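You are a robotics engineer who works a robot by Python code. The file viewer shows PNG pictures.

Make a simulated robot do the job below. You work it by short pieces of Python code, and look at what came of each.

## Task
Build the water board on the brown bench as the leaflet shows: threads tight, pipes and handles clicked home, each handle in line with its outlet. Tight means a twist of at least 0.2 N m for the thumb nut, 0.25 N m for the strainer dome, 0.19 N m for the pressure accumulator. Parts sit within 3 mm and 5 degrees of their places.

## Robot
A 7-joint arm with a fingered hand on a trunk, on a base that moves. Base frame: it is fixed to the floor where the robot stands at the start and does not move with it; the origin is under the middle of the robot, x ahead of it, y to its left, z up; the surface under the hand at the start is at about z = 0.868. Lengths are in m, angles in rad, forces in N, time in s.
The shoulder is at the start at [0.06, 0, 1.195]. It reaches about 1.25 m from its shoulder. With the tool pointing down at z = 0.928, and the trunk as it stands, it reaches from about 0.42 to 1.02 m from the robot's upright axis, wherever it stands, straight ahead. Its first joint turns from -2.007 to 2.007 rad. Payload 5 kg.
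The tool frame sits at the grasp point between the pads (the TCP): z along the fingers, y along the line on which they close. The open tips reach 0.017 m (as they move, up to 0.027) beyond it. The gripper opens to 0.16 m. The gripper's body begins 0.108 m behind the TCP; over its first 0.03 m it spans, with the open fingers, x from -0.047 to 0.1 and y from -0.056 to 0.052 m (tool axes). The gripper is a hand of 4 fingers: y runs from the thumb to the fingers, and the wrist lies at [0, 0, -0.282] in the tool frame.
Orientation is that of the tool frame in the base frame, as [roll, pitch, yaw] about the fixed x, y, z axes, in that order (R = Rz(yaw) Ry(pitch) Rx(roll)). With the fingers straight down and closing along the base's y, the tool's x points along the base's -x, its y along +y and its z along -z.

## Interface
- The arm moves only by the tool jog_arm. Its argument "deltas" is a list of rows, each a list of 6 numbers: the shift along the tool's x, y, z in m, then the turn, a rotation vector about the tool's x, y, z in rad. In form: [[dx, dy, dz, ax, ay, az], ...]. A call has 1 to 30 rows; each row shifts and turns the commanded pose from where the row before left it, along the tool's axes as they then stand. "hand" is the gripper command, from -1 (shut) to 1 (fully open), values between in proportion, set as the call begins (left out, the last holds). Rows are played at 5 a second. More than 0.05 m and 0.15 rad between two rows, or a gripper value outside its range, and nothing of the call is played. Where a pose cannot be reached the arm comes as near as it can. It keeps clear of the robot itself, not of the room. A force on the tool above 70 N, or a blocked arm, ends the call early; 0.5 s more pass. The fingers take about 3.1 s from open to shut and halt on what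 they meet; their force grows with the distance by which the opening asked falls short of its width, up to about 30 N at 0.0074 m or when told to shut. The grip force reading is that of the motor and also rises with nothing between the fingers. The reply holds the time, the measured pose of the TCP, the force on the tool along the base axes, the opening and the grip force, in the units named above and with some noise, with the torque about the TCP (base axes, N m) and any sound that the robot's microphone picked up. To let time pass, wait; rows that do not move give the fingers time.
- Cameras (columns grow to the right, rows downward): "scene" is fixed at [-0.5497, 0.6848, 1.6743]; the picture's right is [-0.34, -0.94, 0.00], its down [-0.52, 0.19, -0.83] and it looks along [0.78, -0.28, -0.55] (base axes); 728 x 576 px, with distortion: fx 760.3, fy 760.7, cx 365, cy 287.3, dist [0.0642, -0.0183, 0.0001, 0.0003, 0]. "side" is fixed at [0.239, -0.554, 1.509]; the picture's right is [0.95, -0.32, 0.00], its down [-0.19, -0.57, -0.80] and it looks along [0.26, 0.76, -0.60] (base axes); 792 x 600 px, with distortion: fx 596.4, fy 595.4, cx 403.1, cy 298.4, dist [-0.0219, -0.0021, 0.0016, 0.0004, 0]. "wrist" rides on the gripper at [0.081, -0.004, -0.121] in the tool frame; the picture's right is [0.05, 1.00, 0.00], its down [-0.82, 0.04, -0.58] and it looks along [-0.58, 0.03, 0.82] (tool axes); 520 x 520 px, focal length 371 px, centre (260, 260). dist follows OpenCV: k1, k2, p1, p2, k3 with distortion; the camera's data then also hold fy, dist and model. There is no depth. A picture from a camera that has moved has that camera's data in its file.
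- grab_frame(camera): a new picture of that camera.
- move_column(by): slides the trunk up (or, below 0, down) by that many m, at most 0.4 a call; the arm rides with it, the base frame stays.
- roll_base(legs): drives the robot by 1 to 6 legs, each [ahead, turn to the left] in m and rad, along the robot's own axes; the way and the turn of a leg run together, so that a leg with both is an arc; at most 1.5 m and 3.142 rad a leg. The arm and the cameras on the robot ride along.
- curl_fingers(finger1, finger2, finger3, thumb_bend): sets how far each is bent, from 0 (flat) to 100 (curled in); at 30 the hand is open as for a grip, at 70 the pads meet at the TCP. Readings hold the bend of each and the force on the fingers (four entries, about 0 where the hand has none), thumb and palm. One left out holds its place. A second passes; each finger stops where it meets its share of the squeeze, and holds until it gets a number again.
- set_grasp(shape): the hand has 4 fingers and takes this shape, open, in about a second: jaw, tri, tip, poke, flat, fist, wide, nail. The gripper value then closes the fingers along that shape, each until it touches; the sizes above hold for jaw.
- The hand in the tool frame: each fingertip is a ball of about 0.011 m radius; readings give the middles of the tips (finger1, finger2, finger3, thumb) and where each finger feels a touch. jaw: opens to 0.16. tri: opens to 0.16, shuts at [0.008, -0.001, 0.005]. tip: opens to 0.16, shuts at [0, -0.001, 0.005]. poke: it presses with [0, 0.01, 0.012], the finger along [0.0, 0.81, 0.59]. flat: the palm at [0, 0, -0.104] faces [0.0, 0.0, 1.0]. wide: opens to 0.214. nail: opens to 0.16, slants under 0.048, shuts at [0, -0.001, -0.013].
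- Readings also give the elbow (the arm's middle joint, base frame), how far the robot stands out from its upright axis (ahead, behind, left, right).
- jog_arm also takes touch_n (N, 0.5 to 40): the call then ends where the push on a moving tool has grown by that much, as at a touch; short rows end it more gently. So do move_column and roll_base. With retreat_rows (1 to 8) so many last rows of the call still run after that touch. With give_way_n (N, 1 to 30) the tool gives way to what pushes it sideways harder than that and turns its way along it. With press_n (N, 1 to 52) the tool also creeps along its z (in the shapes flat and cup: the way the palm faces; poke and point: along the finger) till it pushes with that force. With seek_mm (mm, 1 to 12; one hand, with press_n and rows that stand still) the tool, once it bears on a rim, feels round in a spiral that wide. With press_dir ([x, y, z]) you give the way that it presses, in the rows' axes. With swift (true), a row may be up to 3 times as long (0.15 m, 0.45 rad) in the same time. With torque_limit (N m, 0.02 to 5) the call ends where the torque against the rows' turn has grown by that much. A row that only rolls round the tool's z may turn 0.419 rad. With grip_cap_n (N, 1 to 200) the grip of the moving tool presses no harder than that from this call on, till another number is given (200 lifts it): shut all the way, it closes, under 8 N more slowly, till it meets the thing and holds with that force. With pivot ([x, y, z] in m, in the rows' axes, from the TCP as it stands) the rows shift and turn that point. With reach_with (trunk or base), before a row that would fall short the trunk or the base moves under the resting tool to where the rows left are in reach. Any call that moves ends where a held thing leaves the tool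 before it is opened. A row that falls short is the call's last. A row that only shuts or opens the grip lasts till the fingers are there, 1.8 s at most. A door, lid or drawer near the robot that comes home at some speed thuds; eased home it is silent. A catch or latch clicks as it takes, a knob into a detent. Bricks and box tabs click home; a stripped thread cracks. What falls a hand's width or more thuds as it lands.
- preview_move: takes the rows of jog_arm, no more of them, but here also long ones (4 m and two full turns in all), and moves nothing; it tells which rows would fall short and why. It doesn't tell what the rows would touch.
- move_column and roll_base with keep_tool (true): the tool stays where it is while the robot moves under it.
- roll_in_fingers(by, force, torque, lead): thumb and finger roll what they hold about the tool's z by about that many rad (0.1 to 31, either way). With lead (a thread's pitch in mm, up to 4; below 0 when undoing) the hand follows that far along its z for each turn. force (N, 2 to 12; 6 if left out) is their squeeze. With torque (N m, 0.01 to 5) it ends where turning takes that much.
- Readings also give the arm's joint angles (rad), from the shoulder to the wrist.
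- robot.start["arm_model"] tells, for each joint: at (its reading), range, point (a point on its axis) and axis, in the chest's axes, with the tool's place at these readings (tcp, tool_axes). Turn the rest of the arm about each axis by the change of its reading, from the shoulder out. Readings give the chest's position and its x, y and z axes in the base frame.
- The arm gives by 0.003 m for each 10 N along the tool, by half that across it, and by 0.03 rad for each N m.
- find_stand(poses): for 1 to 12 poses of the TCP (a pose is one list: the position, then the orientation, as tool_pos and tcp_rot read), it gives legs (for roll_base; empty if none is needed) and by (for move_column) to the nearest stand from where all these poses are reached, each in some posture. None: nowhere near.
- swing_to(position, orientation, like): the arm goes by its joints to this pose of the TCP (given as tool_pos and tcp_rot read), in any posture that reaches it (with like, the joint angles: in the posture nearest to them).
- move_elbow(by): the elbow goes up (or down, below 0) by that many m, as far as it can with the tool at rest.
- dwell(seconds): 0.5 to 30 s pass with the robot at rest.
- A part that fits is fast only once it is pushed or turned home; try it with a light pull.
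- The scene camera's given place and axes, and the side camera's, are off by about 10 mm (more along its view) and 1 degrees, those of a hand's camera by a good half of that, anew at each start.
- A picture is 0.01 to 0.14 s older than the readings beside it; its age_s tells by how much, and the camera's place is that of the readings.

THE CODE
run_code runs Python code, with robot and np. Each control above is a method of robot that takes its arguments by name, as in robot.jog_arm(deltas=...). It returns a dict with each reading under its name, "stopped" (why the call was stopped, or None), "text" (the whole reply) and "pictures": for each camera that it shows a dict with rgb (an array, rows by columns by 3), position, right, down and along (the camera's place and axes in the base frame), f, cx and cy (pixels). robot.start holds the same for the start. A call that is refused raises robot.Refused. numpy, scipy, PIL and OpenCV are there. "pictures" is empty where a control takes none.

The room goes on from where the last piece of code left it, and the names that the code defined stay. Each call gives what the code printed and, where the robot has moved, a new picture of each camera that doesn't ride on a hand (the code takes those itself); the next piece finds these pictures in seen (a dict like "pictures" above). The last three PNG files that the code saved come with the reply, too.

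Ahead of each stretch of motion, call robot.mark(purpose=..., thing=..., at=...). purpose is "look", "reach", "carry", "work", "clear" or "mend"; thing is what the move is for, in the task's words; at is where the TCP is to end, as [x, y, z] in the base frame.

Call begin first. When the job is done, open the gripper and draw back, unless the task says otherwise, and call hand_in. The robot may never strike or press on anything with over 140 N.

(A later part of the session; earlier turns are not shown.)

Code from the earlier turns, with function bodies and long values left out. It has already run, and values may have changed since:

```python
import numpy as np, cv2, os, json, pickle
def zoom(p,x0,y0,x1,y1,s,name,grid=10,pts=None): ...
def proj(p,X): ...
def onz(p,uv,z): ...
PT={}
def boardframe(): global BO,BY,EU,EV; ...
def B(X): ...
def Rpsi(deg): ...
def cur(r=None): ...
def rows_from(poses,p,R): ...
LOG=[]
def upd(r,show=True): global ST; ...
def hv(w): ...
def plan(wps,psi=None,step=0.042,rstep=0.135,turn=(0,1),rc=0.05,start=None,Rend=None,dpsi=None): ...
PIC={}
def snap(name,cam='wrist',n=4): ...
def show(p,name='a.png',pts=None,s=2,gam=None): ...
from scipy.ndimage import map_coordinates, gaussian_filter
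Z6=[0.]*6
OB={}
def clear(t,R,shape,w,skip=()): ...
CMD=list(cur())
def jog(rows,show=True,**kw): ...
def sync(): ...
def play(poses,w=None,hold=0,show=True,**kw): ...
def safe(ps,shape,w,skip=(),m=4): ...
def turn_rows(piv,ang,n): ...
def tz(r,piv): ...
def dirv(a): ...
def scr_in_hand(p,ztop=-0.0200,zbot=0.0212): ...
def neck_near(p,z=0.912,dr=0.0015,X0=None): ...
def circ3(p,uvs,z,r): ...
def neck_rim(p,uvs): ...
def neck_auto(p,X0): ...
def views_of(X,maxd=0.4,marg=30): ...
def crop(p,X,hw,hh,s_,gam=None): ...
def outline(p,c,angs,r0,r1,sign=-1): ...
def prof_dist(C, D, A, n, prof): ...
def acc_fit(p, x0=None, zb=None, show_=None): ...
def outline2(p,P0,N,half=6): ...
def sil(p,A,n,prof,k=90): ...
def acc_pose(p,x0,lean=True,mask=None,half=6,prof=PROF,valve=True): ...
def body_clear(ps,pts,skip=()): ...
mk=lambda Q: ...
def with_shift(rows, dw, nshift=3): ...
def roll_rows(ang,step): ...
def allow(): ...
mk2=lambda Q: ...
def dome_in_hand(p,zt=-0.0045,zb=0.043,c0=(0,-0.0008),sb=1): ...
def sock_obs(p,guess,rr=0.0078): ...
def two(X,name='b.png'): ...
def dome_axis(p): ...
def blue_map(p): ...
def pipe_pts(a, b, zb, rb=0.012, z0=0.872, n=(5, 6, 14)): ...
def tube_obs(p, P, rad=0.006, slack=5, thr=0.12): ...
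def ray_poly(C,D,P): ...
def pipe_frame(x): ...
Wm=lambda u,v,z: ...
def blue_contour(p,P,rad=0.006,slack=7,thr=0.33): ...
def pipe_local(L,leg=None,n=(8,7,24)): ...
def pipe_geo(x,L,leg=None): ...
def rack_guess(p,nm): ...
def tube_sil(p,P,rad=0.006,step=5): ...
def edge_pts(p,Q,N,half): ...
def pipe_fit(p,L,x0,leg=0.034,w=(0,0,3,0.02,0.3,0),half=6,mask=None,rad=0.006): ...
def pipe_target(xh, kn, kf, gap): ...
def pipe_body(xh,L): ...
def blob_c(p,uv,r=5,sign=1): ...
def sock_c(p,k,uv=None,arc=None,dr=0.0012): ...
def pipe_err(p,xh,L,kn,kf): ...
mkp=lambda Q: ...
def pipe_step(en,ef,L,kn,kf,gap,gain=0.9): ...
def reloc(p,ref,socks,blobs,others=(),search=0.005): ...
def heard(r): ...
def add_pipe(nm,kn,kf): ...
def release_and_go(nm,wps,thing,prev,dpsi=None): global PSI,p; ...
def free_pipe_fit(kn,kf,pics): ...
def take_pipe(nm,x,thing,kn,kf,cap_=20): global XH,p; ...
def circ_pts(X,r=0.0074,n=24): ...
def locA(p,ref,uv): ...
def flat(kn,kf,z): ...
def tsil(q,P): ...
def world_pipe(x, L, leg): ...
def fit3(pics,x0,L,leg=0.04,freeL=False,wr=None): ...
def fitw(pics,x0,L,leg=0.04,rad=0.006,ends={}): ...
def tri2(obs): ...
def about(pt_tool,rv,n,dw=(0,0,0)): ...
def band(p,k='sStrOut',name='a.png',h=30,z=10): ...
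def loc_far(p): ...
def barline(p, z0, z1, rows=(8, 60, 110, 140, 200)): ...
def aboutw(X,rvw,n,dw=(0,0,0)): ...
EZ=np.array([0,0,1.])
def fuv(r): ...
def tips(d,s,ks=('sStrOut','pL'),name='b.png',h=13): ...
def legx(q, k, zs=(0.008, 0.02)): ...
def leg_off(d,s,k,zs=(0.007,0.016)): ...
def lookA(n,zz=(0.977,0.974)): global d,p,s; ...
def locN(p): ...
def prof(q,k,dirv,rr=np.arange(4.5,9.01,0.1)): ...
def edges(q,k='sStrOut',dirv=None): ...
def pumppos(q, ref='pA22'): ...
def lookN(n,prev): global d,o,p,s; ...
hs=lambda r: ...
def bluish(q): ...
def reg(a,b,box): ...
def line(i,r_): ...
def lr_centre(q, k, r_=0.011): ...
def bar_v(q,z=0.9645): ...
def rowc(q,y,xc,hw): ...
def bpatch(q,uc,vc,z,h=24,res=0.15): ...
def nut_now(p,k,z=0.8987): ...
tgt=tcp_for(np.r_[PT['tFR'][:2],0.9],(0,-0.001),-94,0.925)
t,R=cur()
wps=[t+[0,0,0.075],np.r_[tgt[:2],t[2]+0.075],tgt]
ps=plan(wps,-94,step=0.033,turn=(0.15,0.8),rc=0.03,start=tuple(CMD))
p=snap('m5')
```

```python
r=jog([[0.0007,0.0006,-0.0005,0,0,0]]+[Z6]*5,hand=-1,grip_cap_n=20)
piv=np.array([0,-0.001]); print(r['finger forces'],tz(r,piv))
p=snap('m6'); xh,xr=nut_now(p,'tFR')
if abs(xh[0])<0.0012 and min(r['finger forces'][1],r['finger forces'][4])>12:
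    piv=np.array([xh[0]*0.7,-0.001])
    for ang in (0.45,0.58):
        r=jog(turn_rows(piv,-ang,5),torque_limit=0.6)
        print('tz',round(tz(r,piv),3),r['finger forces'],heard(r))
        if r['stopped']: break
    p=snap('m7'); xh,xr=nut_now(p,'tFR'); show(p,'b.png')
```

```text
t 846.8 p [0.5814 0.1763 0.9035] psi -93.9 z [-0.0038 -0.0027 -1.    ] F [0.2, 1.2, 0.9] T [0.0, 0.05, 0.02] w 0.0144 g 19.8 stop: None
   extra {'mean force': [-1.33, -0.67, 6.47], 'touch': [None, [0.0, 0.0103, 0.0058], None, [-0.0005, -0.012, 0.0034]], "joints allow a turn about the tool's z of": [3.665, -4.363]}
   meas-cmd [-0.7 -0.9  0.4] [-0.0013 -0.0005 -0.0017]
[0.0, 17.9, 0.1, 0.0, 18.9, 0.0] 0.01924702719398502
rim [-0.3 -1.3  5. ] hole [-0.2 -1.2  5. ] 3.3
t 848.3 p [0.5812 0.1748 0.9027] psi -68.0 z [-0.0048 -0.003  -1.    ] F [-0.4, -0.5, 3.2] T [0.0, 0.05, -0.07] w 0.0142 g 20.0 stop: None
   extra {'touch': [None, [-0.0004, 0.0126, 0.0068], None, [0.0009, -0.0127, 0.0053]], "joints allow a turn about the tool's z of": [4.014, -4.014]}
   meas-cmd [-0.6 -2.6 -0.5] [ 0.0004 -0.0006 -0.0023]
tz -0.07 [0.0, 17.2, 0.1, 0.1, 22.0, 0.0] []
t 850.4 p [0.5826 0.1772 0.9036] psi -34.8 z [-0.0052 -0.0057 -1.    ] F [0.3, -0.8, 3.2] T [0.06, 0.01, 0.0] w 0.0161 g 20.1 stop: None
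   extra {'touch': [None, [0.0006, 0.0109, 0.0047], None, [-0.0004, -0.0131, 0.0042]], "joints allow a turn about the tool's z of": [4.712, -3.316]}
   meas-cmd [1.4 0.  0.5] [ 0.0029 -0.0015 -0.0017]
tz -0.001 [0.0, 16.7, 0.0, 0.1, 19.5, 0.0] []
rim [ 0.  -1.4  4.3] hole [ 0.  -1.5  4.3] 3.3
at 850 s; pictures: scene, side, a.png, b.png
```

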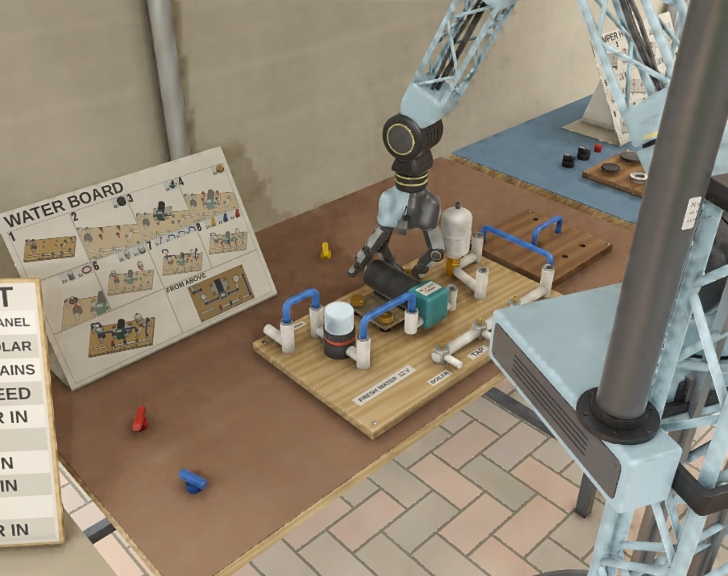

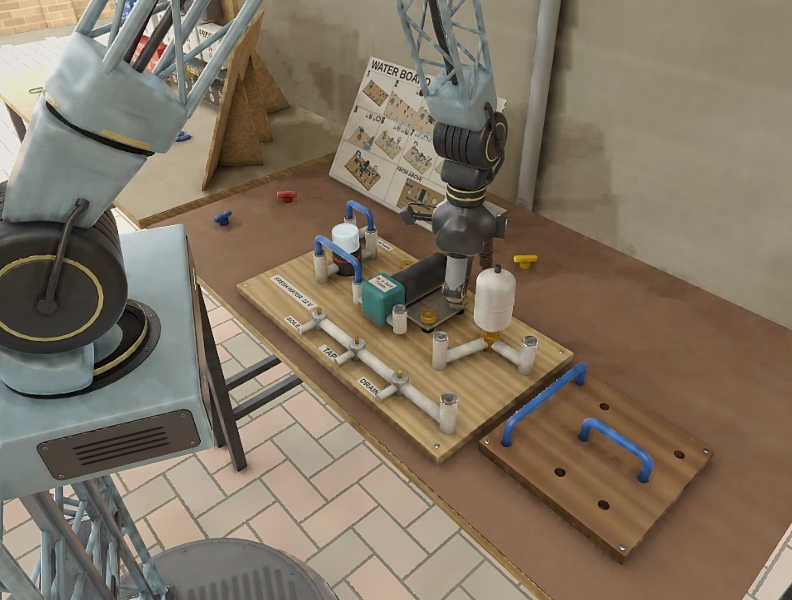

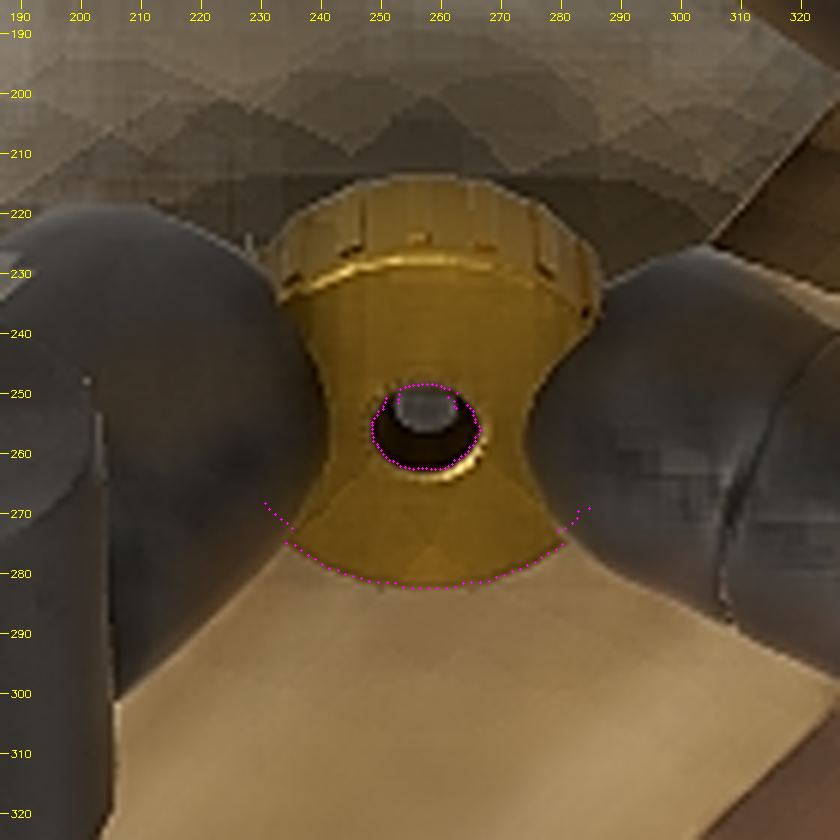

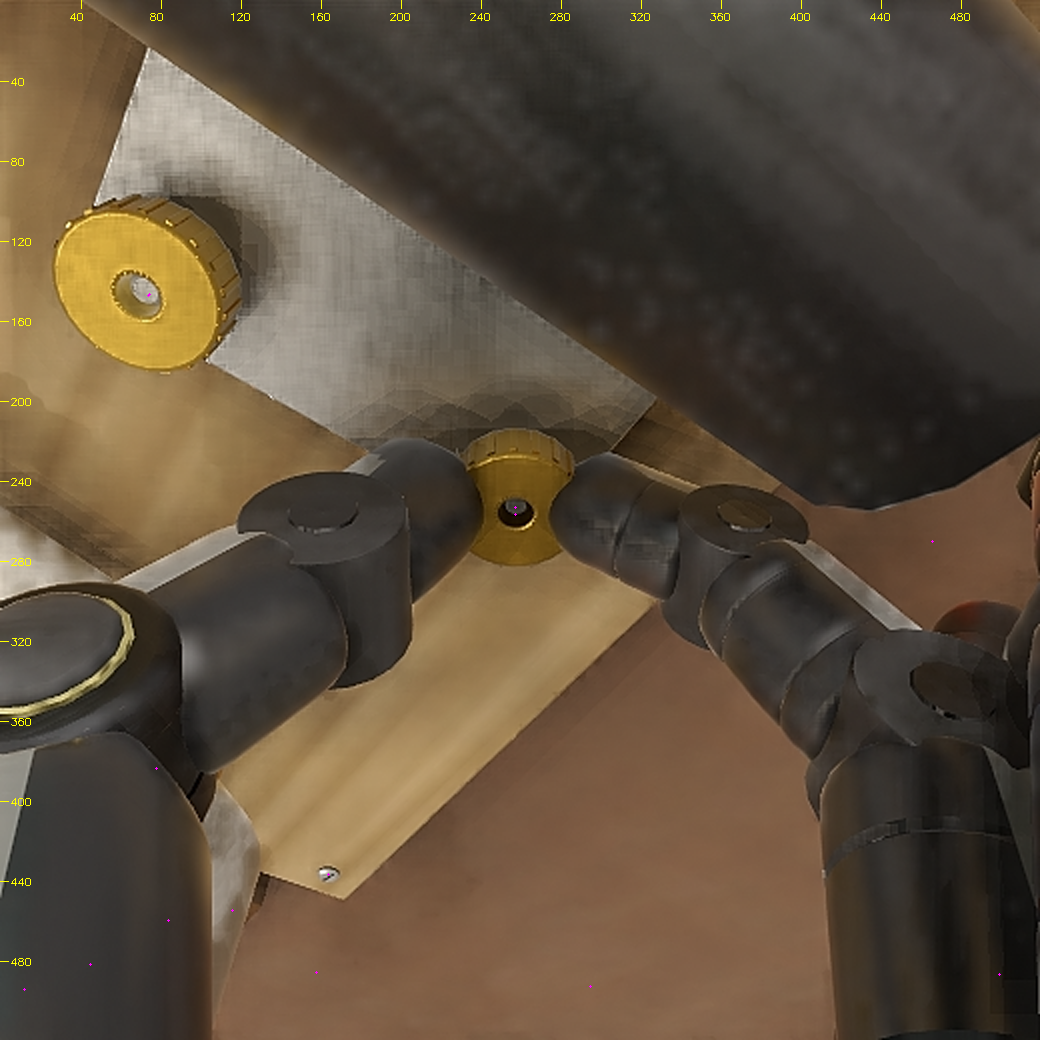

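```python
for i in range(55,85): print(line(i,LOG[i]))
print(OB['motor'],OB['motorend'],OB['head'],OB['plate'],OB['dome'],OB['acc'])
print([k for k in PIC if PIC[k]['cam']!='wrist'][-12:])
```

```text
55 t112 (63,97,917) psi-65 tilt0 tip w21 g7 F-1 Tz0.04 
56 t114 (66,96,909) psi-65 tilt0 tip w21 g8 F-3 Tz0.01 8: the force on the tool chang
57 t169 (133,94,918) psi-72 tilt3 tip w0 g6 F-0 Tz0.00 n nothing
58 t171 (66,95,906) psi-65 tilt0 tip w42 g0 F-0 Tz-0.02 
59 t172 (65,96,905) psi-65 tilt0 tip w36 g5 F-1 Tz0.03 
60 t231 (67,94,918) psi-82 tilt1 tip w6 g6 F1 Tz0.00 n nothing
61 t232 (65,94,921) psi-70 tilt0 tip w36 g0 F-0 Tz0.01 
62 t234 (68,94,905) psi-70 tilt0 tip w36 g0 F-0 Tz0.00 
63 t235 (66,88,904) psi-70 tilt0 tip w37 g0 F1 Tz-0.01 
64 t236 (65,99,905) psi-70 tilt0 tip w37 g0 F-1 Tz-0.02 
65 t238 (66,84,904) psi-70 tilt0 tip w37 g0 F0 Tz-0.04 
66 t239 (65,103,906) psi-70 tilt0 tip w36 g0 F0 Tz0.00 
67 t246 (67,105,905) psi-70 tilt0 tip w36 g0 F0 Tz0.07 
68 t247 (67,96,904) psi-70 tilt0 tip w34 g0 F-0 Tz0.00 
69 t250 (67,96,905) psi-70 tilt0 tip w22 g18 F0 Tz0.02 
70 t252 (66,95,904) psi-96 tilt0 tip w21 g18 F0 Tz0.04 
71 t254 (66,95,905) psi-96 tilt0 tip w30 g0 F0 Tz0.00 
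72 t255 (67,94,906) psi-70 tilt0 tip w29 g0 F0 Tz0.05 
73 t256 (64,83,906) psi-70 tilt0 tip w32 g0 F-0 Tz0.04 
74 t261 (66,93,906) psi-70 tilt0 tip w28 g0 F-0 Tz0.04 
75 t268 (78,81,906) psi-70 tilt0 tip w32 g0 F-2 Tz-0.09 
76 t270 (67,94,905) psi-70 tilt0 tip w28 g0 F0 Tz-0.02 
77 t273 (65,95,906) psi-70 tilt0 tip w29 g0 F0 Tz-0.01 
78 t275 (65,96,906) psi-70 tilt0 tip w23 g11 F0 Tz0.02 
79 t278 (66,95,906) psi-97 tilt0 tip w21 g18 F0 Tz0.04 
80 t281 (65,95,905) psi-66 tilt0 tip w31 g0 F-0 Tz-0.02 
81 t286 (66,94,904) psi-67 tilt0 tip w30 g0 F-0 Tz-0.01 
82 t288 (66,94,904) psi-67 tilt0 tip w22 g18 F1 Tz0.01 
83 t291 (65,95,906) psi-98 tilt0 tip w21 g18 F0 Tz0.09 
84 t295 (64,94,904) psi-45 tilt0 tip w32 g0 F-0 Tz-0.01 
('cap', array([  0. ,  30. , 915.5]), array([  0. ,  92. , 915.5]), 28.5) ('box', array([-20.,  90., 890.]), array([ 20., 120., 936.])) ('box', array([-31., -44., 884.]), array([ 31.,   6., 947.])) ('box', array([-80.,   8., 868.]), array([ 80., 108., 884.])) ('cyl', array([-166.2814,   33.4054]), 24.6, 951) ('cyl', array([164.8287,  62.7306]), 29.5, 1006)
['dA39', 'sA39', 'dA40', 'sA40', 'dA41', 'sA41', 'dA42', 'sA42', 'dA44', 'sA44', 'm0s', 'm0c']
at 850 s; pictures: none, as the robot has not moved
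```

```python
for i in list(range(36,54)): print(line(i,LOG[i]))
for i in range(105,175): print(line(i,LOG[i]))
```

```text
36 t70 (-211,172,871) psi-157 tilt1 tip w15 g6 F5 Tz0.01 
37 t73 (-63,23,925) psi-157 tilt0 tip w15 g6 F-1 Tz-0.03 
38 t74 (-64,25,922) psi-157 tilt0 tip w14 g6 F0 Tz0.01 
39 t76 (-65,25,890) psi-157 tilt0 tip w14 g7 F1 Tz0.00 
40 t77 (-65,25,890) psi-157 tilt0 tip w36 g0 F-0 Tz-0.01 
41 t80 (-371,-18,970) psi-157 tilt0 tip w36 g0 F0 Tz0.03 
42 t81 (-371,-18,970) psi-157 tilt0 jaw w160 g0 F-0 Tz-0.01 
43 t83 (-370,-20,888) psi-157 tilt0 jaw w75 g0 F-0 Tz0.02 
44 t86 (-370,-18,887) psi-157 tilt0 jaw w51 g31 F-4 Tz-0.02 
45 t88 (-369,-19,1000) psi-158 tilt0 jaw w51 g30 F-11 Tz0.02 
46 t94 (-1,47,944) psi24 tilt2 jaw w51 g30 F-10 Tz0.00 
47 t95 (1,49,936) psi24 tilt3 jaw w51 g29 F-9 Tz0.00 
48 t98 (-3,49,917) psi24 tilt3 jaw w51 g30 F-10 Tz-0.03 9: the force on the tool chang
49 t99 (-1,47,918) psi24 tilt3 jaw w73 g0 F0 Tz0.01 
50 t103 (272,275,956) psi-65 tilt0 jaw w73 g0 F-0 Tz-0.02 
51 t104 (272,276,956) psi-65 tilt0 tip w160 g0 F0 Tz-0.01 
52 t106 (272,277,870) psi-65 tilt0 tip w39 g0 F0 Tz-0.01 
53 t108 (272,277,870) psi-65 tilt0 tip w22 g7 F-1 Tz0.02 
105 t358 (-73,99,958) psi-103 tilt0 tip w30 g0 F-0 Tz0.01 
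106 t364 (-14,438,896) psi88 tilt0 tip w39 g0 F0 Tz0.00 
107 t366 (-16,436,868) psi88 tilt0 tip w39 g0 F0 Tz0.00 
108 t367 (-15,437,868) psi88 tilt0 tip w22 g7 F-0 Tz0.01 
109 t371 (-69,20,929) psi89 tilt0 tip w22 g7 F-0 Tz-0.03 
110 t371 (-65,22,918) psi89 tilt0 tip w22 g7 F-1 Tz-0.01 
111 t374 (-66,22,908) psi89 tilt0 tip w22 g7 F-1 Tz0.03 7: the force on the tool chang
112 t374 (-66,22,908) psi83 tilt0 tip w22 g6 F-0 Tz0.03 
113 t376 (-66,24,959) psi83 tilt0 tip w30 g0 F0 Tz0.01 
114 t379 (-41,-25,954) psi140 tilt20 tip w160 g0 F-0 Tz0.01 
115 t381 (-51,-33,939) psi140 tilt20 tip w160 g0 F1 Tz0.02 
116 t387 (-36,-39,938) psi141 tilt20 tip w160 g0 F-1 Tz0.33 
117 t387 (-35,-37,937) psi140 tilt20 tip w160 g0 F-1 Tz0.28 
118 t388 (-33,-35,938) psi140 tilt19 tip w160 g0 F-1 Tz0.17 
119 t394 (-39,-28,943) psi139 tilt20 tip w160 g0 F1 Tz-0.11 
120 t399 (-43,-22,944) psi140 tilt20 tip w160 g0 F-0 Tz-0.03 
121 t404 (-43,-23,945) psi140 tilt20 tip w160 g0 F-0 Tz-0.02 
122 t410 (-42,-23,944) psi140 tilt20 tip w159 g0 F-0 Tz-0.01 
123 t415 (-43,-21,945) psi140 tilt20 tip w160 g0 F-1 Tz-0.05 
124 t417 (-37,-43,936) psi141 tilt19 tip w160 g0 F3 Tz0.48 
125 t419 (-22,-37,938) psi139 tilt17 tip w159 g0 F11 Tz-0.25 
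126 t420 (-39,-30,975) psi140 tilt20 tip w160 g0 F0 Tz-0.02 
127 t424 (-68,19,921) psi99 tilt10 tip w33 g0 F-0 Tz-0.01 
128 t425 (-66,23,906) psi99 tilt10 tip w33 g0 F-0 Tz-0.01 
129 t426 (-67,23,905) psi99 tilt10 tip w16 g24 F1 Tz0.01 
130 t428 (-67,23,905) psi83 tilt10 tip w17 g24 F3 Tz0.16 
131 t430 (-67,23,905) psi101 tilt11 tip w30 g0 F2 Tz-0.02 
132 t432 (-67,23,905) psi101 tilt11 tip w13 g24 F2 Tz-0.01 
133 t434 (-66,23,904) psi84 tilt11 tip w13 g24 F2 Tz0.14 
134 t436 (-68,22,906) psi101 tilt11 tip w29 g0 F2 Tz-0.04 
135 t438 (-68,23,904) psi101 tilt11 tip w15 g24 F-1 Tz-0.12 
136 t440 (-68,23,910) psi83 tilt11 tip w13 g24 F18 Tz0.19 
137 t442 (-67,22,905) psi101 tilt11 tip w30 g0 F1 Tz0.01 
138 t444 (-67,22,905) psi100 tilt11 tip w15 g24 F1 Tz-0.15 
139 t446 (-66,22,906) psi83 tilt10 tip w14 g24 F3 Tz0.14 
140 t449 (-67,21,905) psi106 tilt19 tip w30 g0 F5 Tz0.00 
141 t450 (-67,21,906) psi105 tilt20 tip w18 g18 F1 Tz-0.02 
142 t452 (-67,22,910) psi93 tilt12 tip w15 g16 F13 Tz0.01 
143 t455 (-66,23,906) psi96 tilt3 tip w29 g0 F-0 Tz0.00 
144 t456 (-67,22,904) psi96 tilt2 tip w14 g18 F2 Tz-0.06 
145 t457 (-67,22,904) psi91 tilt3 tip w14 g18 F0 Tz0.11 
146 t458 (-67,22,904) psi85 tilt2 tip w14 g18 F1 Tz0.01 
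147 t460 (-67,24,904) psi80 tilt2 tip w16 g18 F0 Tz0.00 
148 t462 (-66,23,905) psi96 tilt2 tip w32 g0 F1 Tz0.03 
149 t464 (-66,23,904) psi95 tilt2 tip w16 g18 F1 Tz-0.09 
150 t465 (-66,23,904) psi82 tilt3 tip w16 g18 F1 Tz0.14 
151 t468 (-67,23,907) psi96 tilt3 tip w32 g0 F1 Tz-0.02 
152 t470 (-67,23,907) psi96 tilt3 tip w21 g18 F0 Tz-0.09 
153 t471 (-67,22,908) psi81 tilt2 tip w20 g18 F6 Tz0.11 
154 t474 (-66,23,906) psi93 tilt3 tip w32 g0 F-1 Tz-0.02 
155 t475 (-66,23,907) psi93 tilt3 tip w20 g30 F1 Tz-0.15 
156 t476 (-68,22,911) psi80 tilt2 tip w17 g30 F16 Tz0.15 
157 t479 (-69,23,962) psi80 tilt2 tip w31 g0 F-0 Tz-0.02 
158 t483 (11,-14,935) psi18 tilt8 tip w160 g0 F0 Tz0.00 
159 t484 (10,-8,914) psi18 tilt8 tip w160 g0 F-0 Tz0.00 
160 t486 (11,2,915) psi20 tilt8 tip w160 g0 F0 Tz0.95 
161 t487 (9,18,915) psi19 tilt8 tip w160 g0 F1 Tz0.74 
162 t489 (11,18,916) psi20 tilt7 tip w160 g0 F0 Tz0.86 
163 t490 (9,21,915) psi20 tilt7 tip w160 g0 F-0 Tz1.09 
164 t491 (8,21,914) psi20 tilt7 tip w160 g0 F0 Tz1.05 
165 t493 (20,31,915) psi17 tilt8 tip w160 g0 F-0 Tz-0.52 
166 t494 (12,43,971) psi18 tilt8 tip w160 g0 F-1 Tz-0.02 
167 t498 (-418,183,900) psi113 tilt1 tip w41 g0 F-1 Tz0.03 
168 t500 (-421,182,870) psi113 tilt0 tip w41 g0 F0 Tz0.01 
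169 t502 (-421,182,870) psi113 tilt1 tip w20 g7 F0 Tz0.01 
170 t507 (67,21,934) psi131 tilt0 tip w20 g7 F-1 Tz0.01 
171 t508 (68,22,917) psi131 tilt0 tip w20 g7 F-1 Tz0.03 
172 t510 (68,23,909) psi131 tilt0 tip w20 g7 F-0 Tz-0.03 6: the force on the tool chang
173 t510 (68,22,906) psi127 tilt0 tip w20 g7 F4 Tz0.03 
174 t513 (72,22,963) psi131 tilt0 tip w30 g0 F1 Tz0.02
at 850 s; pictures: none, as the robot has not moved
```

```python
def lk(pa,pb,X,h=9):
    u=proj(pa,X); x0,y0=int(round(u[0])),int(round(u[1]))
    A=gaussian_filter(pa['rgb'].astype(np.float32),(0.8,0.8,0)); Bq=gaussian_filter(pb['rgb'].astype(np.float32),(0.8,0.8,0))
    yy,xx=np.mgrid[y0-h:y0+h+1,x0-h:x0+h+1]; d=np.zeros(2)
    a=A[yy,xx].reshape(-1,3)
    gx=((A[yy,xx+1]-A[yy,xx-1])/2).reshape(-1,3); gy=((A[yy+1,xx]-A[yy-1,xx])/2).reshape(-1,3)
    for it in range(8):
        b=np.stack([map_coordinates(Bq[...,c],[yy+d[1],xx+d[0]],order=3) for c in range(3)],-1).reshape(-1,3)
        M=np.c_[gx.ravel(),gy.ravel(),a.ravel(),np.ones(a.size)]
        s=np.linalg.lstsq(M,b.ravel(),rcond=None)[0]; d-=s[:2]/s[2]
    return d,float(np.std(M@s-b.ravel()))
def shift_uv(pa,pb,X,h=9):
    d,res=lk(pa,pb,X,h); u=proj(pa,X); Y=onz(pa,u+d,X[2])-onz(pa,u,X[2]); return np.round([Y@EU*1000,Y@EV*1000,res],2)
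def pshift(ra,rb):
    for nm,X in [('label',Wm(0,-19,0.947)),('pR2',PT['pR2']-EZ*0.004),('pL',PT['pL']-EZ*0.012),('v2',PT['v2']-EZ*0.004),('sAccIn',PT['sAccIn']-EZ*0.004)]:
        print('%7s'%nm,'side',shift_uv(PIC[ra+'s'],PIC[rb+'s'],X),'scene',shift_uv(PIC[ra+'c'],PIC[rb+'c'],X))
def both(n,k=8): snap(n+'s','side',k); snap(n+'c','scene',k)
both('m8'); pshift('m0','m8')
t,R=cur()
g0=Wm(0,47,0.985)
ps=plan([t+[0,0,0.075],g0],23.3,step=0.035,turn=(0.35,1),rc=0.03,start=tuple(CMD))
print([clear(a,A,'tip',0.034,('stFR','plate')) for a,A in ps])
print(clear(g0,Rpsi(23.3),'jaw',0.16),clear(g0,Rpsi(23.3),'tip',0.16),[clear(Wm(0,47,z),Rpsi(23.3),'jaw',w,('motor',)) for z,w in((0.96,0.12),(0.94,0.09),(0.917,0.075),(0.917,0.052))])
```

```text
label side [-0.14 -0.09  2.82] scene [-0.15  0.01  8.05]
    pR2 side [ 0.02 -0.24  6.31] scene [-0.89 -0.32  6.47]
     pL side [-0.16  0.17  4.94] scene [0.31 0.63 7.05]
     v2 side [-0.04  0.04  1.51] scene [-0.15 -0.01  1.15]
 sAccIn side [-0.03 -0.07  2.76] scene [ 0.01 -0.04  1.45]
[(13.5, 'motorend'), (20.8, 'motorend'), (22.0, 'acc'), (24.9, 'acc'), (24.7, 'motor'), (21.9, 'motor'), (20.7, 'motor'), (21.4, 'motor'), (23.6, 'motor'), (27.2, 'motor'), (29.2, 'pipeA')]
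(23.1, 'acc') (23.1, 'acc') [(26.8, 'pipeA'), (15.8, 'head'), (1.0, 'stNL'), (1.0, 'head')]
at 850 s; pictures: none, as the robot has not moved
```

```python
g0=Wm(0,53,0.985); g1=Wm(0,53,0.919)
robot.mark(purpose='mend',thing='pump, gripped to recentre it on its studs',at=[float(v) for v in g1])
ps=plan([t+[0,0,0.075],g0],23.3,step=0.035,turn=(0.35,1),rc=0.03,start=tuple(CMD))
safe(ps,'tip',0.034,('stFR','plate'),6)
r=jog([Z6]*2+rows_from(ps,*CMD),hand=hv(0.034))
r=upd(robot.set_grasp(shape='jaw'))
ps=plan([g1+[0,0,0.02]],23.3,step=0.008,start=tuple(CMD))+plan([g1],23.3,step=0.008,start=(g1+[0,0,0.02],Rpsi(23.3)))
print(len(ps))
r=play(ps,0.074)
p=snap('m9'); show(p,'a.png'); print(r['fingertips'])
```

```text
clearance (12.8, 'motorend')
t 855.8 p [0.5181 0.2203 0.9825] psi 23.0 z [ 0.0017  0.0036 -1.    ] F [-0.2, 0.3, -0.2] T [0.01, 0.01, -0.02] w 0.0347 g 0.2 stop: None
   extra {"joints allow a turn about the tool's z of": [5.585, -2.443]}
   meas-cmd [ 1.  -0.7 -2.5] [-0.0026 -0.003   0.0051]
t 856.7 p [0.5182 0.2202 0.9822] psi 23.0 z [ 0.0017  0.0036 -1.    ] F [-0.5, 0.2, -1.0] T [0.01, 0.0, 0.01] w 0.1597 g 0.1 stop: None
11
t 859.4 p [0.5173 0.2194 0.9171] psi 23.0 z [ 0.0017  0.0036 -1.    ] F [0.1, -0.1, 0.2] T [-0.02, 0.02, -0.01] w 0.0738 g 0.0 stop: None
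   extra {"joints allow a turn about the tool's z of": [5.585, -2.618]}
   meas-cmd [ 0.2 -1.6 -1.9] [-0.0026 -0.003   0.0051]
   err mm [ 0.2 -1.6 -1.9] rows 11
[[0.0298, 0.0471, 0.0064], [-0.0001, 0.0472, 0.0057], [-0.0297, 0.047, 0.0061], [0.0001, -0.0504, 0.0039]]
at 859 s; pictures: scene, side, a.png
```

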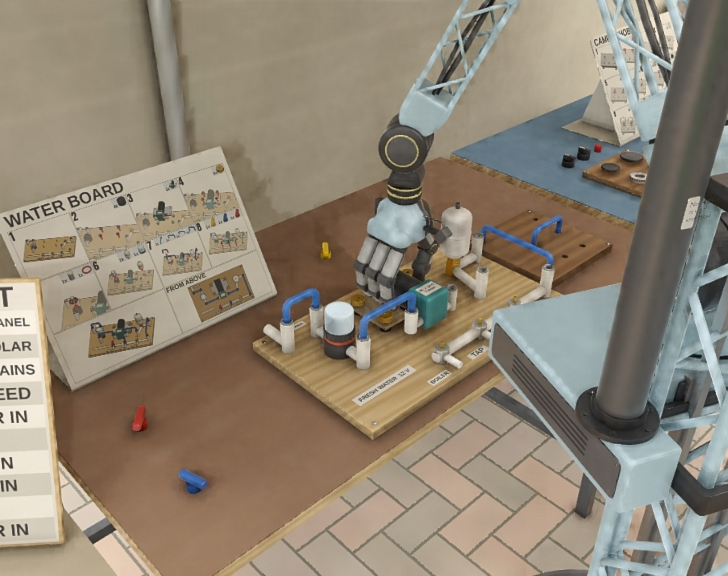

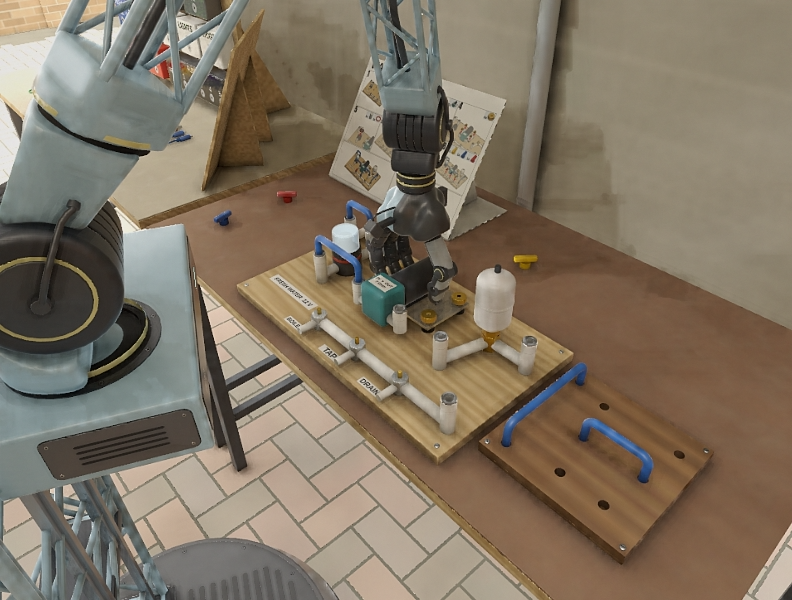

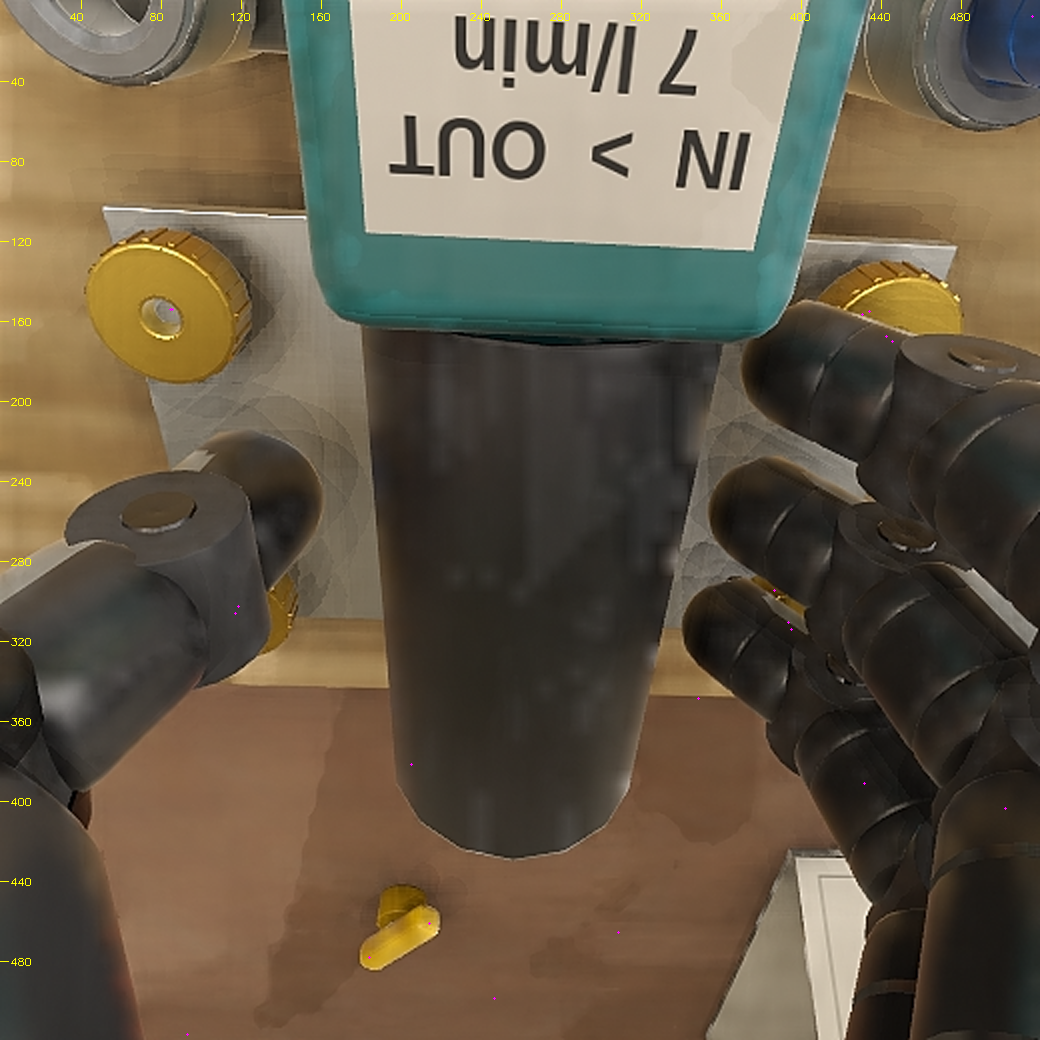

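```python
both('m9')
r=jog([[0,0.003,0,0,0,0]]+[Z6]*8,hand=-1,grip_cap_n=200); fuv(r); print(r['finger forces'])
p=snap('m10',n=8); both('m10'); pshift('m9','m10')
zoom(p,30,80,190,220,6,'a.png'); zoom(p,380,90,510,200,6,'b.png')
print(B(cur()[0]))
```

```text
t 861.7 p [0.5133 0.2261 0.922 ] psi 23.2 z [ 0.0037  0.0066 -1.    ] F [-3.6, 7.7, 10.5] T [-0.06, 0.0, 0.01] w 0.051 g 0.1 stop: None
   extra {'mean force': [-1.47, 2.33, 5.93], "joints allow a turn about the tool's z of": [5.585, -2.618]}
   meas-cmd [-2.7  2.7  3.5] [-0.0039 -0.0052 -0.0002]
F uvz [-2.7 -0.4  5.9] T uvz [-0.02 -0.06  0.01] []
[0.0, 0.0, 0.0, 0.0, 0.1, 0.0]
  label side [ 0.55 -0.17  6.3 ] scene [-0.5  -0.1   8.95]
    pR2 side [ 0.22 -0.13  4.05] scene [-0.29 -0.23  4.94]
     pL side [ 0.31 -0.2   2.94] scene [-0.04 -0.1   4.35]
     v2 side [ 0.01 -0.01  0.6 ] scene [ 0.   -0.09  1.33]
 sAccIn side [0.07 0.01 1.25] scene [-0.03  0.08  1.19]
[ -6.146   51.5342 922.    ]
at 862 s; pictures: scene, side, a.png, b.png
```

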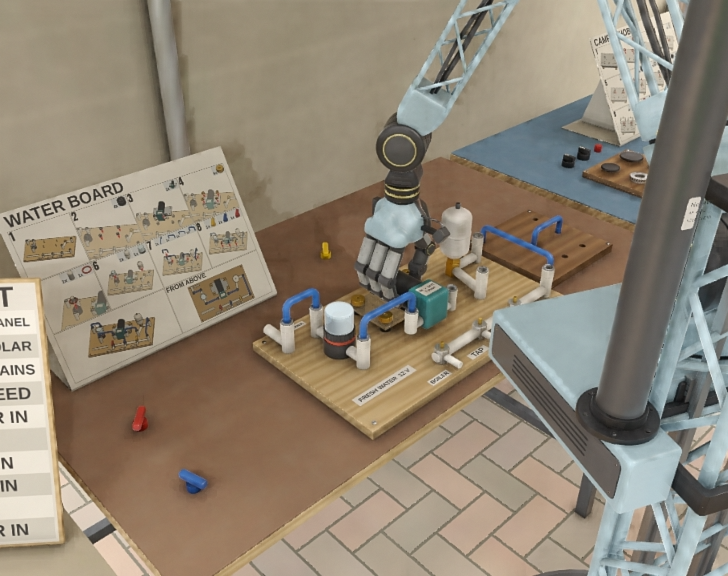

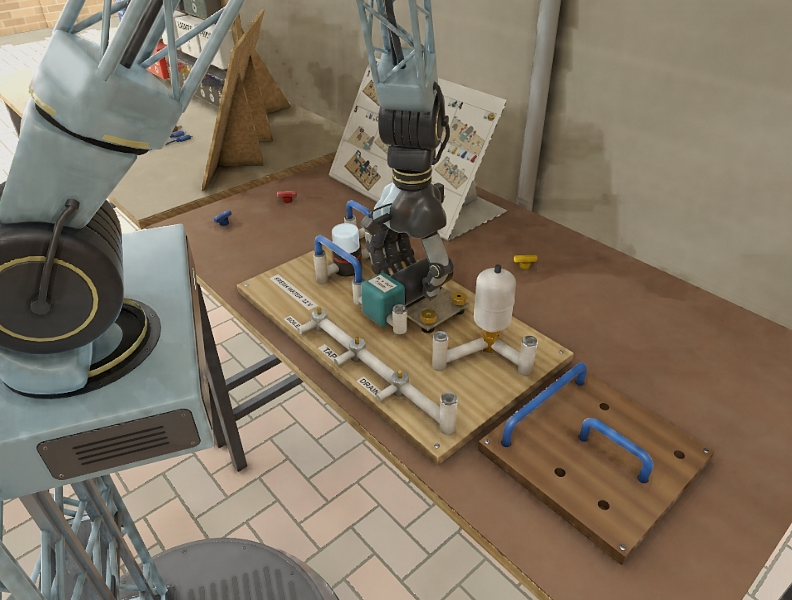

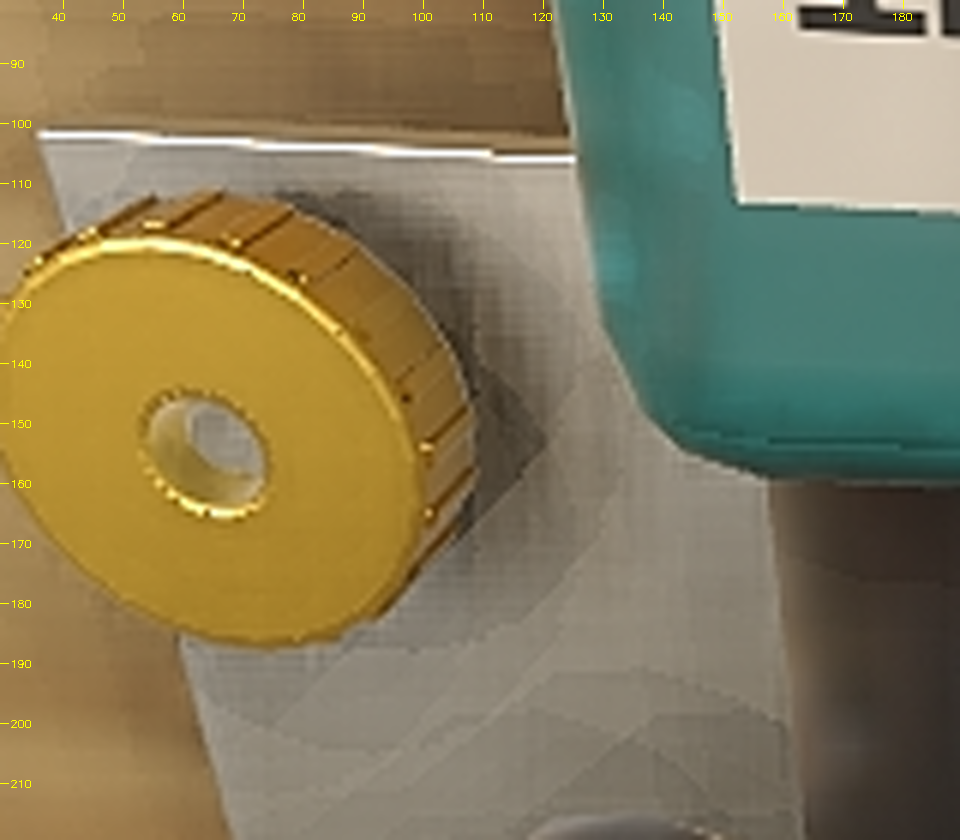

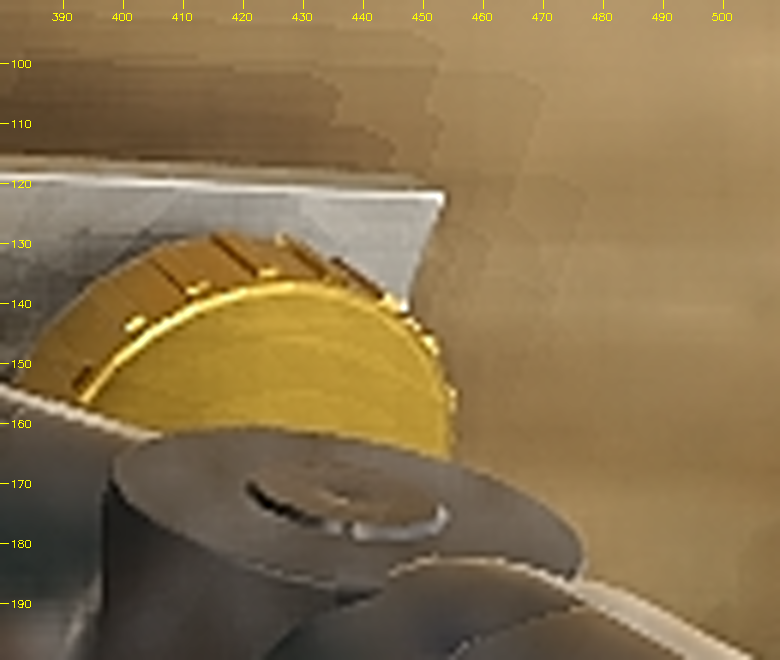

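```python
print(r['text']); show(p,'a.png')
zoom(PIC['m10s'],340,170,480,330,6,'b.png'); zoom(PIC['m10c'],330,190,470,340,6,'c.png')
```

```text
time: 861.7
tool_pos: [0.5133, 0.2261, 0.922]
tcp_rot: [3.137, 0.006, -2.736]
wrist_force: [-3.6, 7.7, 10.5]
mean force: [-1.47, 2.33, 5.93]
ft_torque: [-0.06, 0.0, 0.01]
gripper_width: 0.051
grip_force: 0.1
shape: jaw
bend: [60.0, 60.0, 60.0, 54.0]
finger forces: [0.0, 0.0, 0.0, 0.0, 0.1, 0.0]
fingertips: [[0.0295, 0.0302, 0.0065], [0.0, 0.0299, 0.0069], [-0.0302, 0.0291, 0.0069], [-0.0004, -0.046, 0.0038]]
joint angles: [-0.049, 0.571, 0.48, 2.218, -0.576, 0.466, -0.99]
elbow: [0.3611, 0.0374, 1.594]
joints allow a turn about the tool's z of: [5.585, -2.618]
trunk travel left (down, up): [-0.553, 0.437]
robot x, y, heading: [0.0013, 0.0024, -0.004]
stands out: [0.578, 0.31, 0.35, 0.35]
chest position: [0.0003, -0.0011, 1.1974]
chest axes: [[1.0, 0.0005, 0.0007], [-0.0005, 1.0, -0.0004], [-0.0007, 0.0004, 1.0]]
at 862 s; pictures: a.png, b.png, c.png
```

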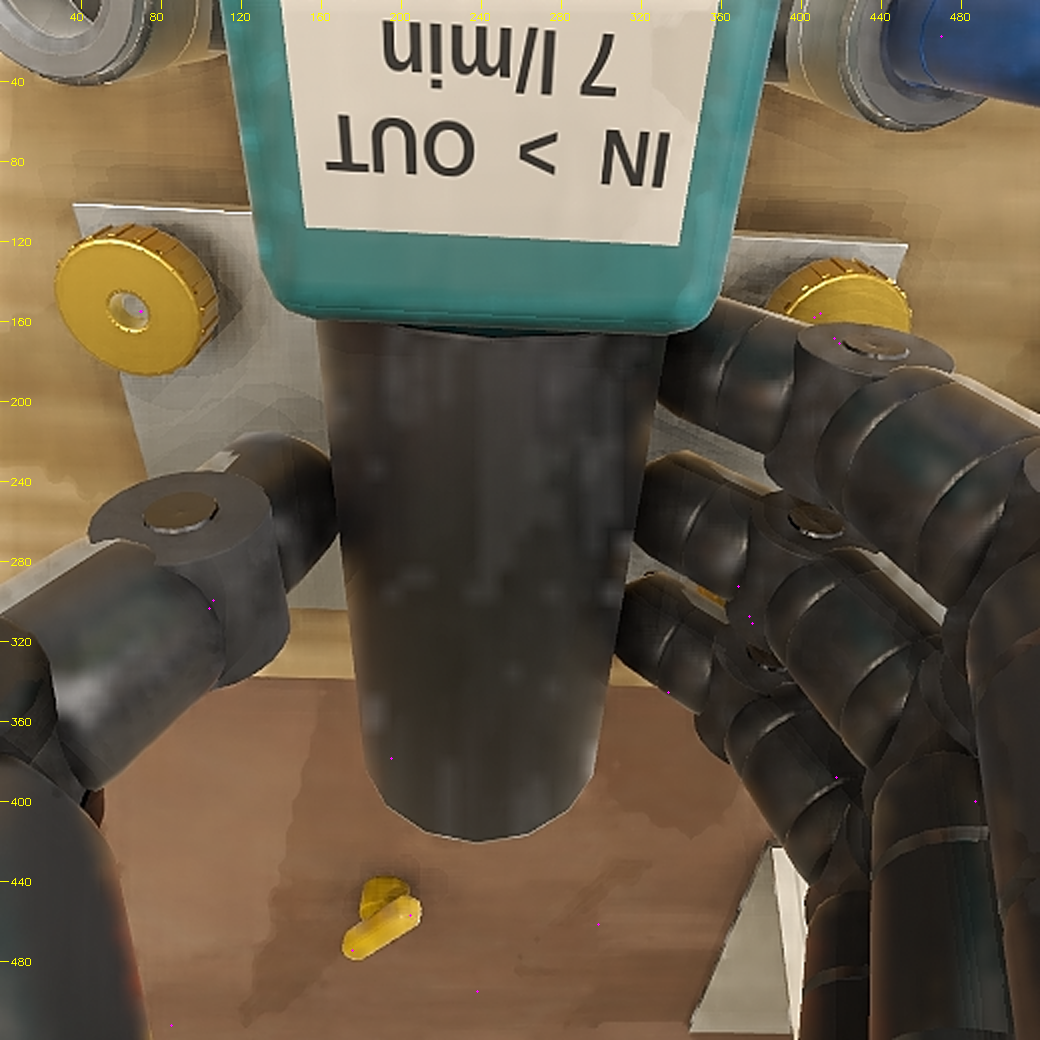

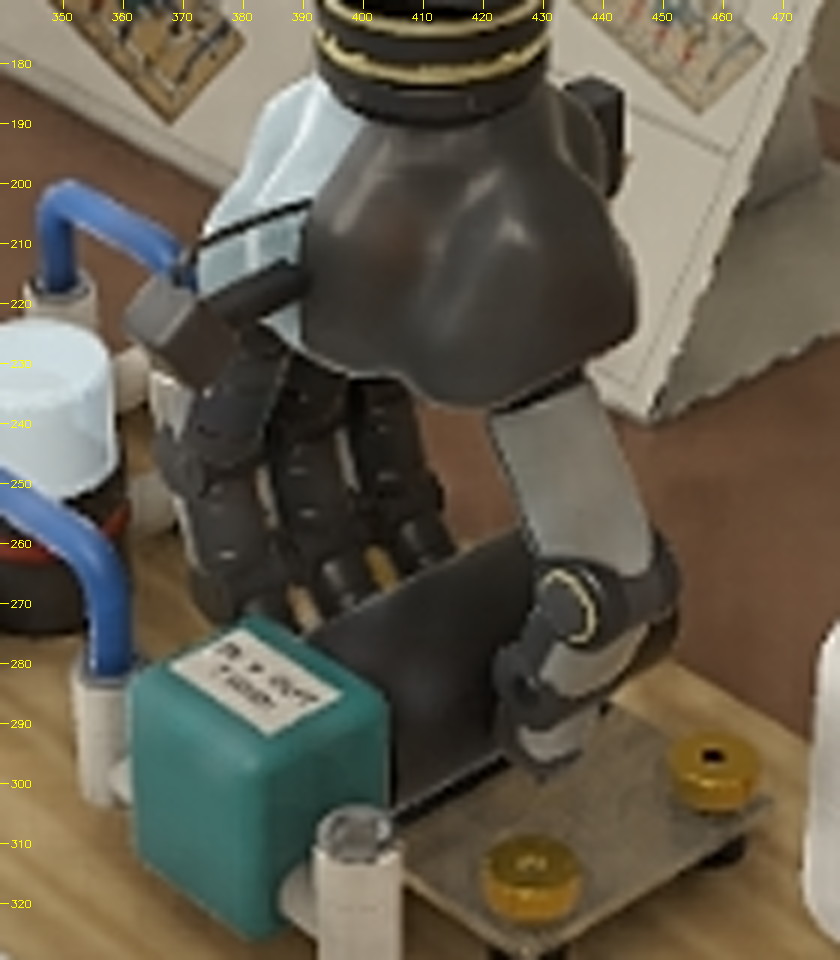

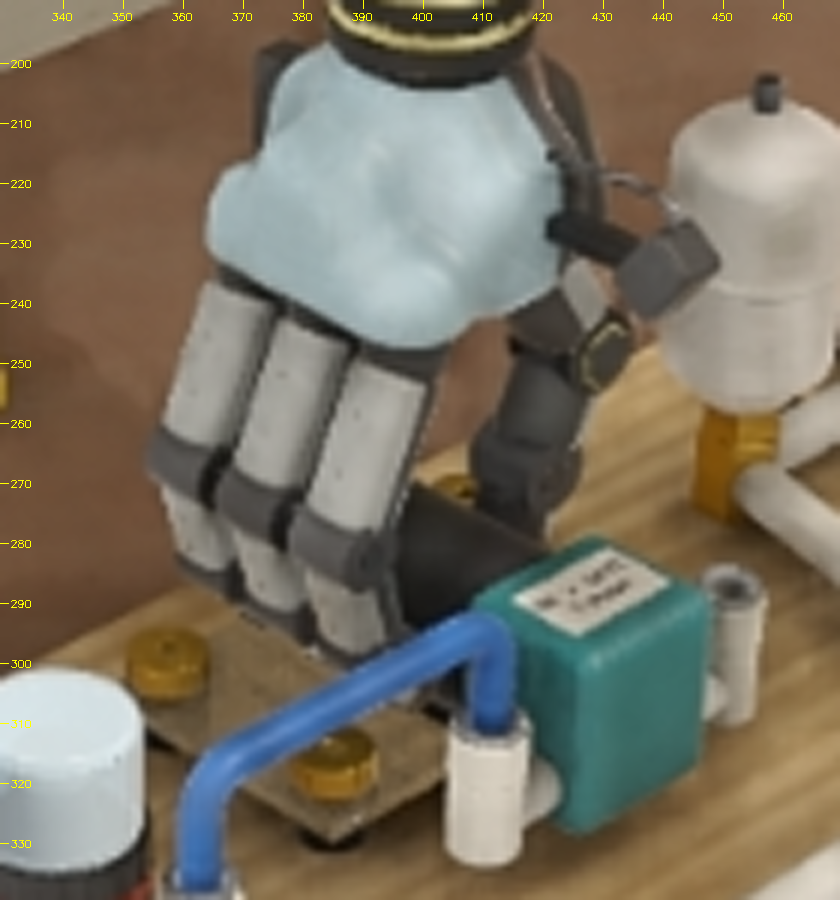

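```python
r=jog([Z6]*5); fuv(r); print(r['finger forces'],r['fingertips'],B(cur()[0]),B(CMD[0]))
```

```text
t 863.2 p [0.5126 0.2276 0.9251] psi 23.5 z [ 0.0001  0.0149 -0.9999] F [-6.2, 11.1, 14.0] T [-0.03, 0.11, 0.01] w 0.0511 g 0.0 stop: None
   extra {'mean force': [-7.79, 10.43, 21.14], "joints allow a turn about the tool's z of": [5.585, -2.618]}
   meas-cmd [-2.7  3.5  5.7] [-0.012  -0.0039 -0.0052]
F uvz [-12.7  -3.   21.1] T uvz [-0.11  0.02  0.01] []
[0.0, 0.1, 0.0, 0.1, 0.0, 0.1] [[0.0306, 0.0278, 0.0067], [0.0003, 0.0282, 0.0074], [-0.0295, 0.0272, 0.0073], [0.0004, -0.0479, 0.0047]] [ -7.8005  51.4847 925.1   ] [ -4.5664  52.2863 920.8214]
at 863 s; pictures: scene, side
```

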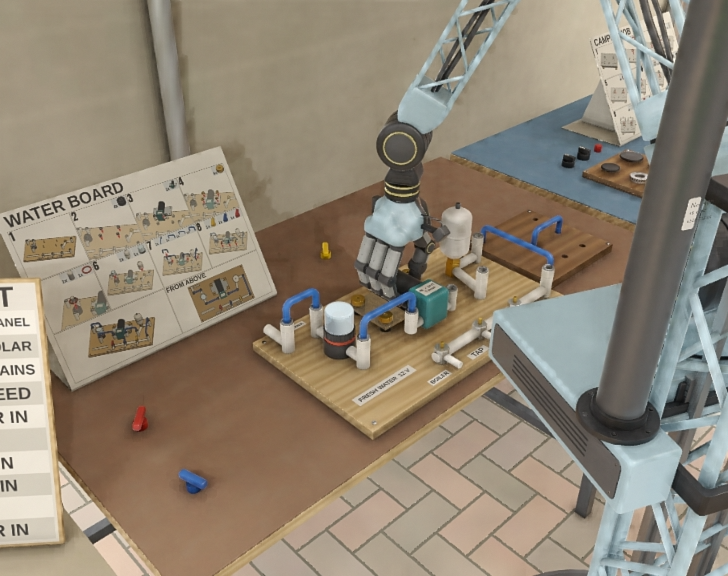

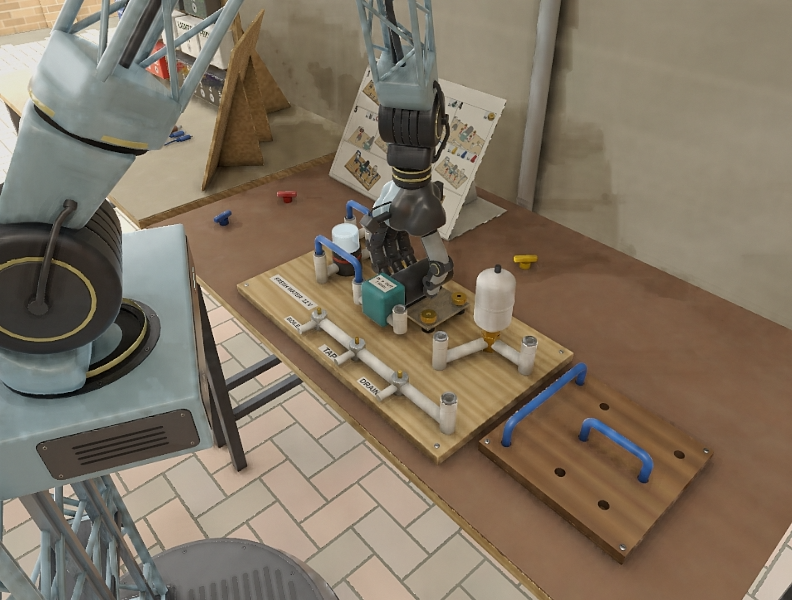

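```python
for i,r_ in enumerate(LOG):
    F=np.array(r_['wrist_force']); ff=r_.get('finger forces')
    if ff is not None and np.linalg.norm(F)>4 and max(ff)<0.5*np.linalg.norm(F):
        print(line(i,r_)[:70],np.round(F,0),ff,r_.get('touch') is not None)
```

```text
140 t449 (-67,21,905) psi106 tilt19 tip w30 g0 F5 Tz0.00  [1. 0. 5.] [0.0, 0.0, 0.1, 0.0, 0.1, 0.1] False
198 t580 (34,209,852) psi23 tilt1 nail w46 g5 F6 Tz0.01  [-1.  3.  6.] [3.4, 3.2, 3.0, 0.0, 3.4, 0.0] True
312 t827 (-110,-26,977) psi-68 tilt0 jaw w3 g5 F8 Tz0.03  [4. 2. 8.] [2.8, 1.8, 3.1, 0.0, 4.2, 0.0] True
329 t862 (-6,52,922) psi23 tilt0 jaw w51 g0 F10 Tz0.01  [-4.  8. 10.] [0.0, 0.0, 0.0, 0.0, 0.1, 0.0] False
330 t863 (-8,51,925) psi24 tilt1 jaw w51 g0 F14 Tz0.01  [-6. 11. 14.] [0.0, 0.1, 0.0, 0.1, 0.0, 0.1] False
at 863 s; pictures: none, as the robot has not moved
```

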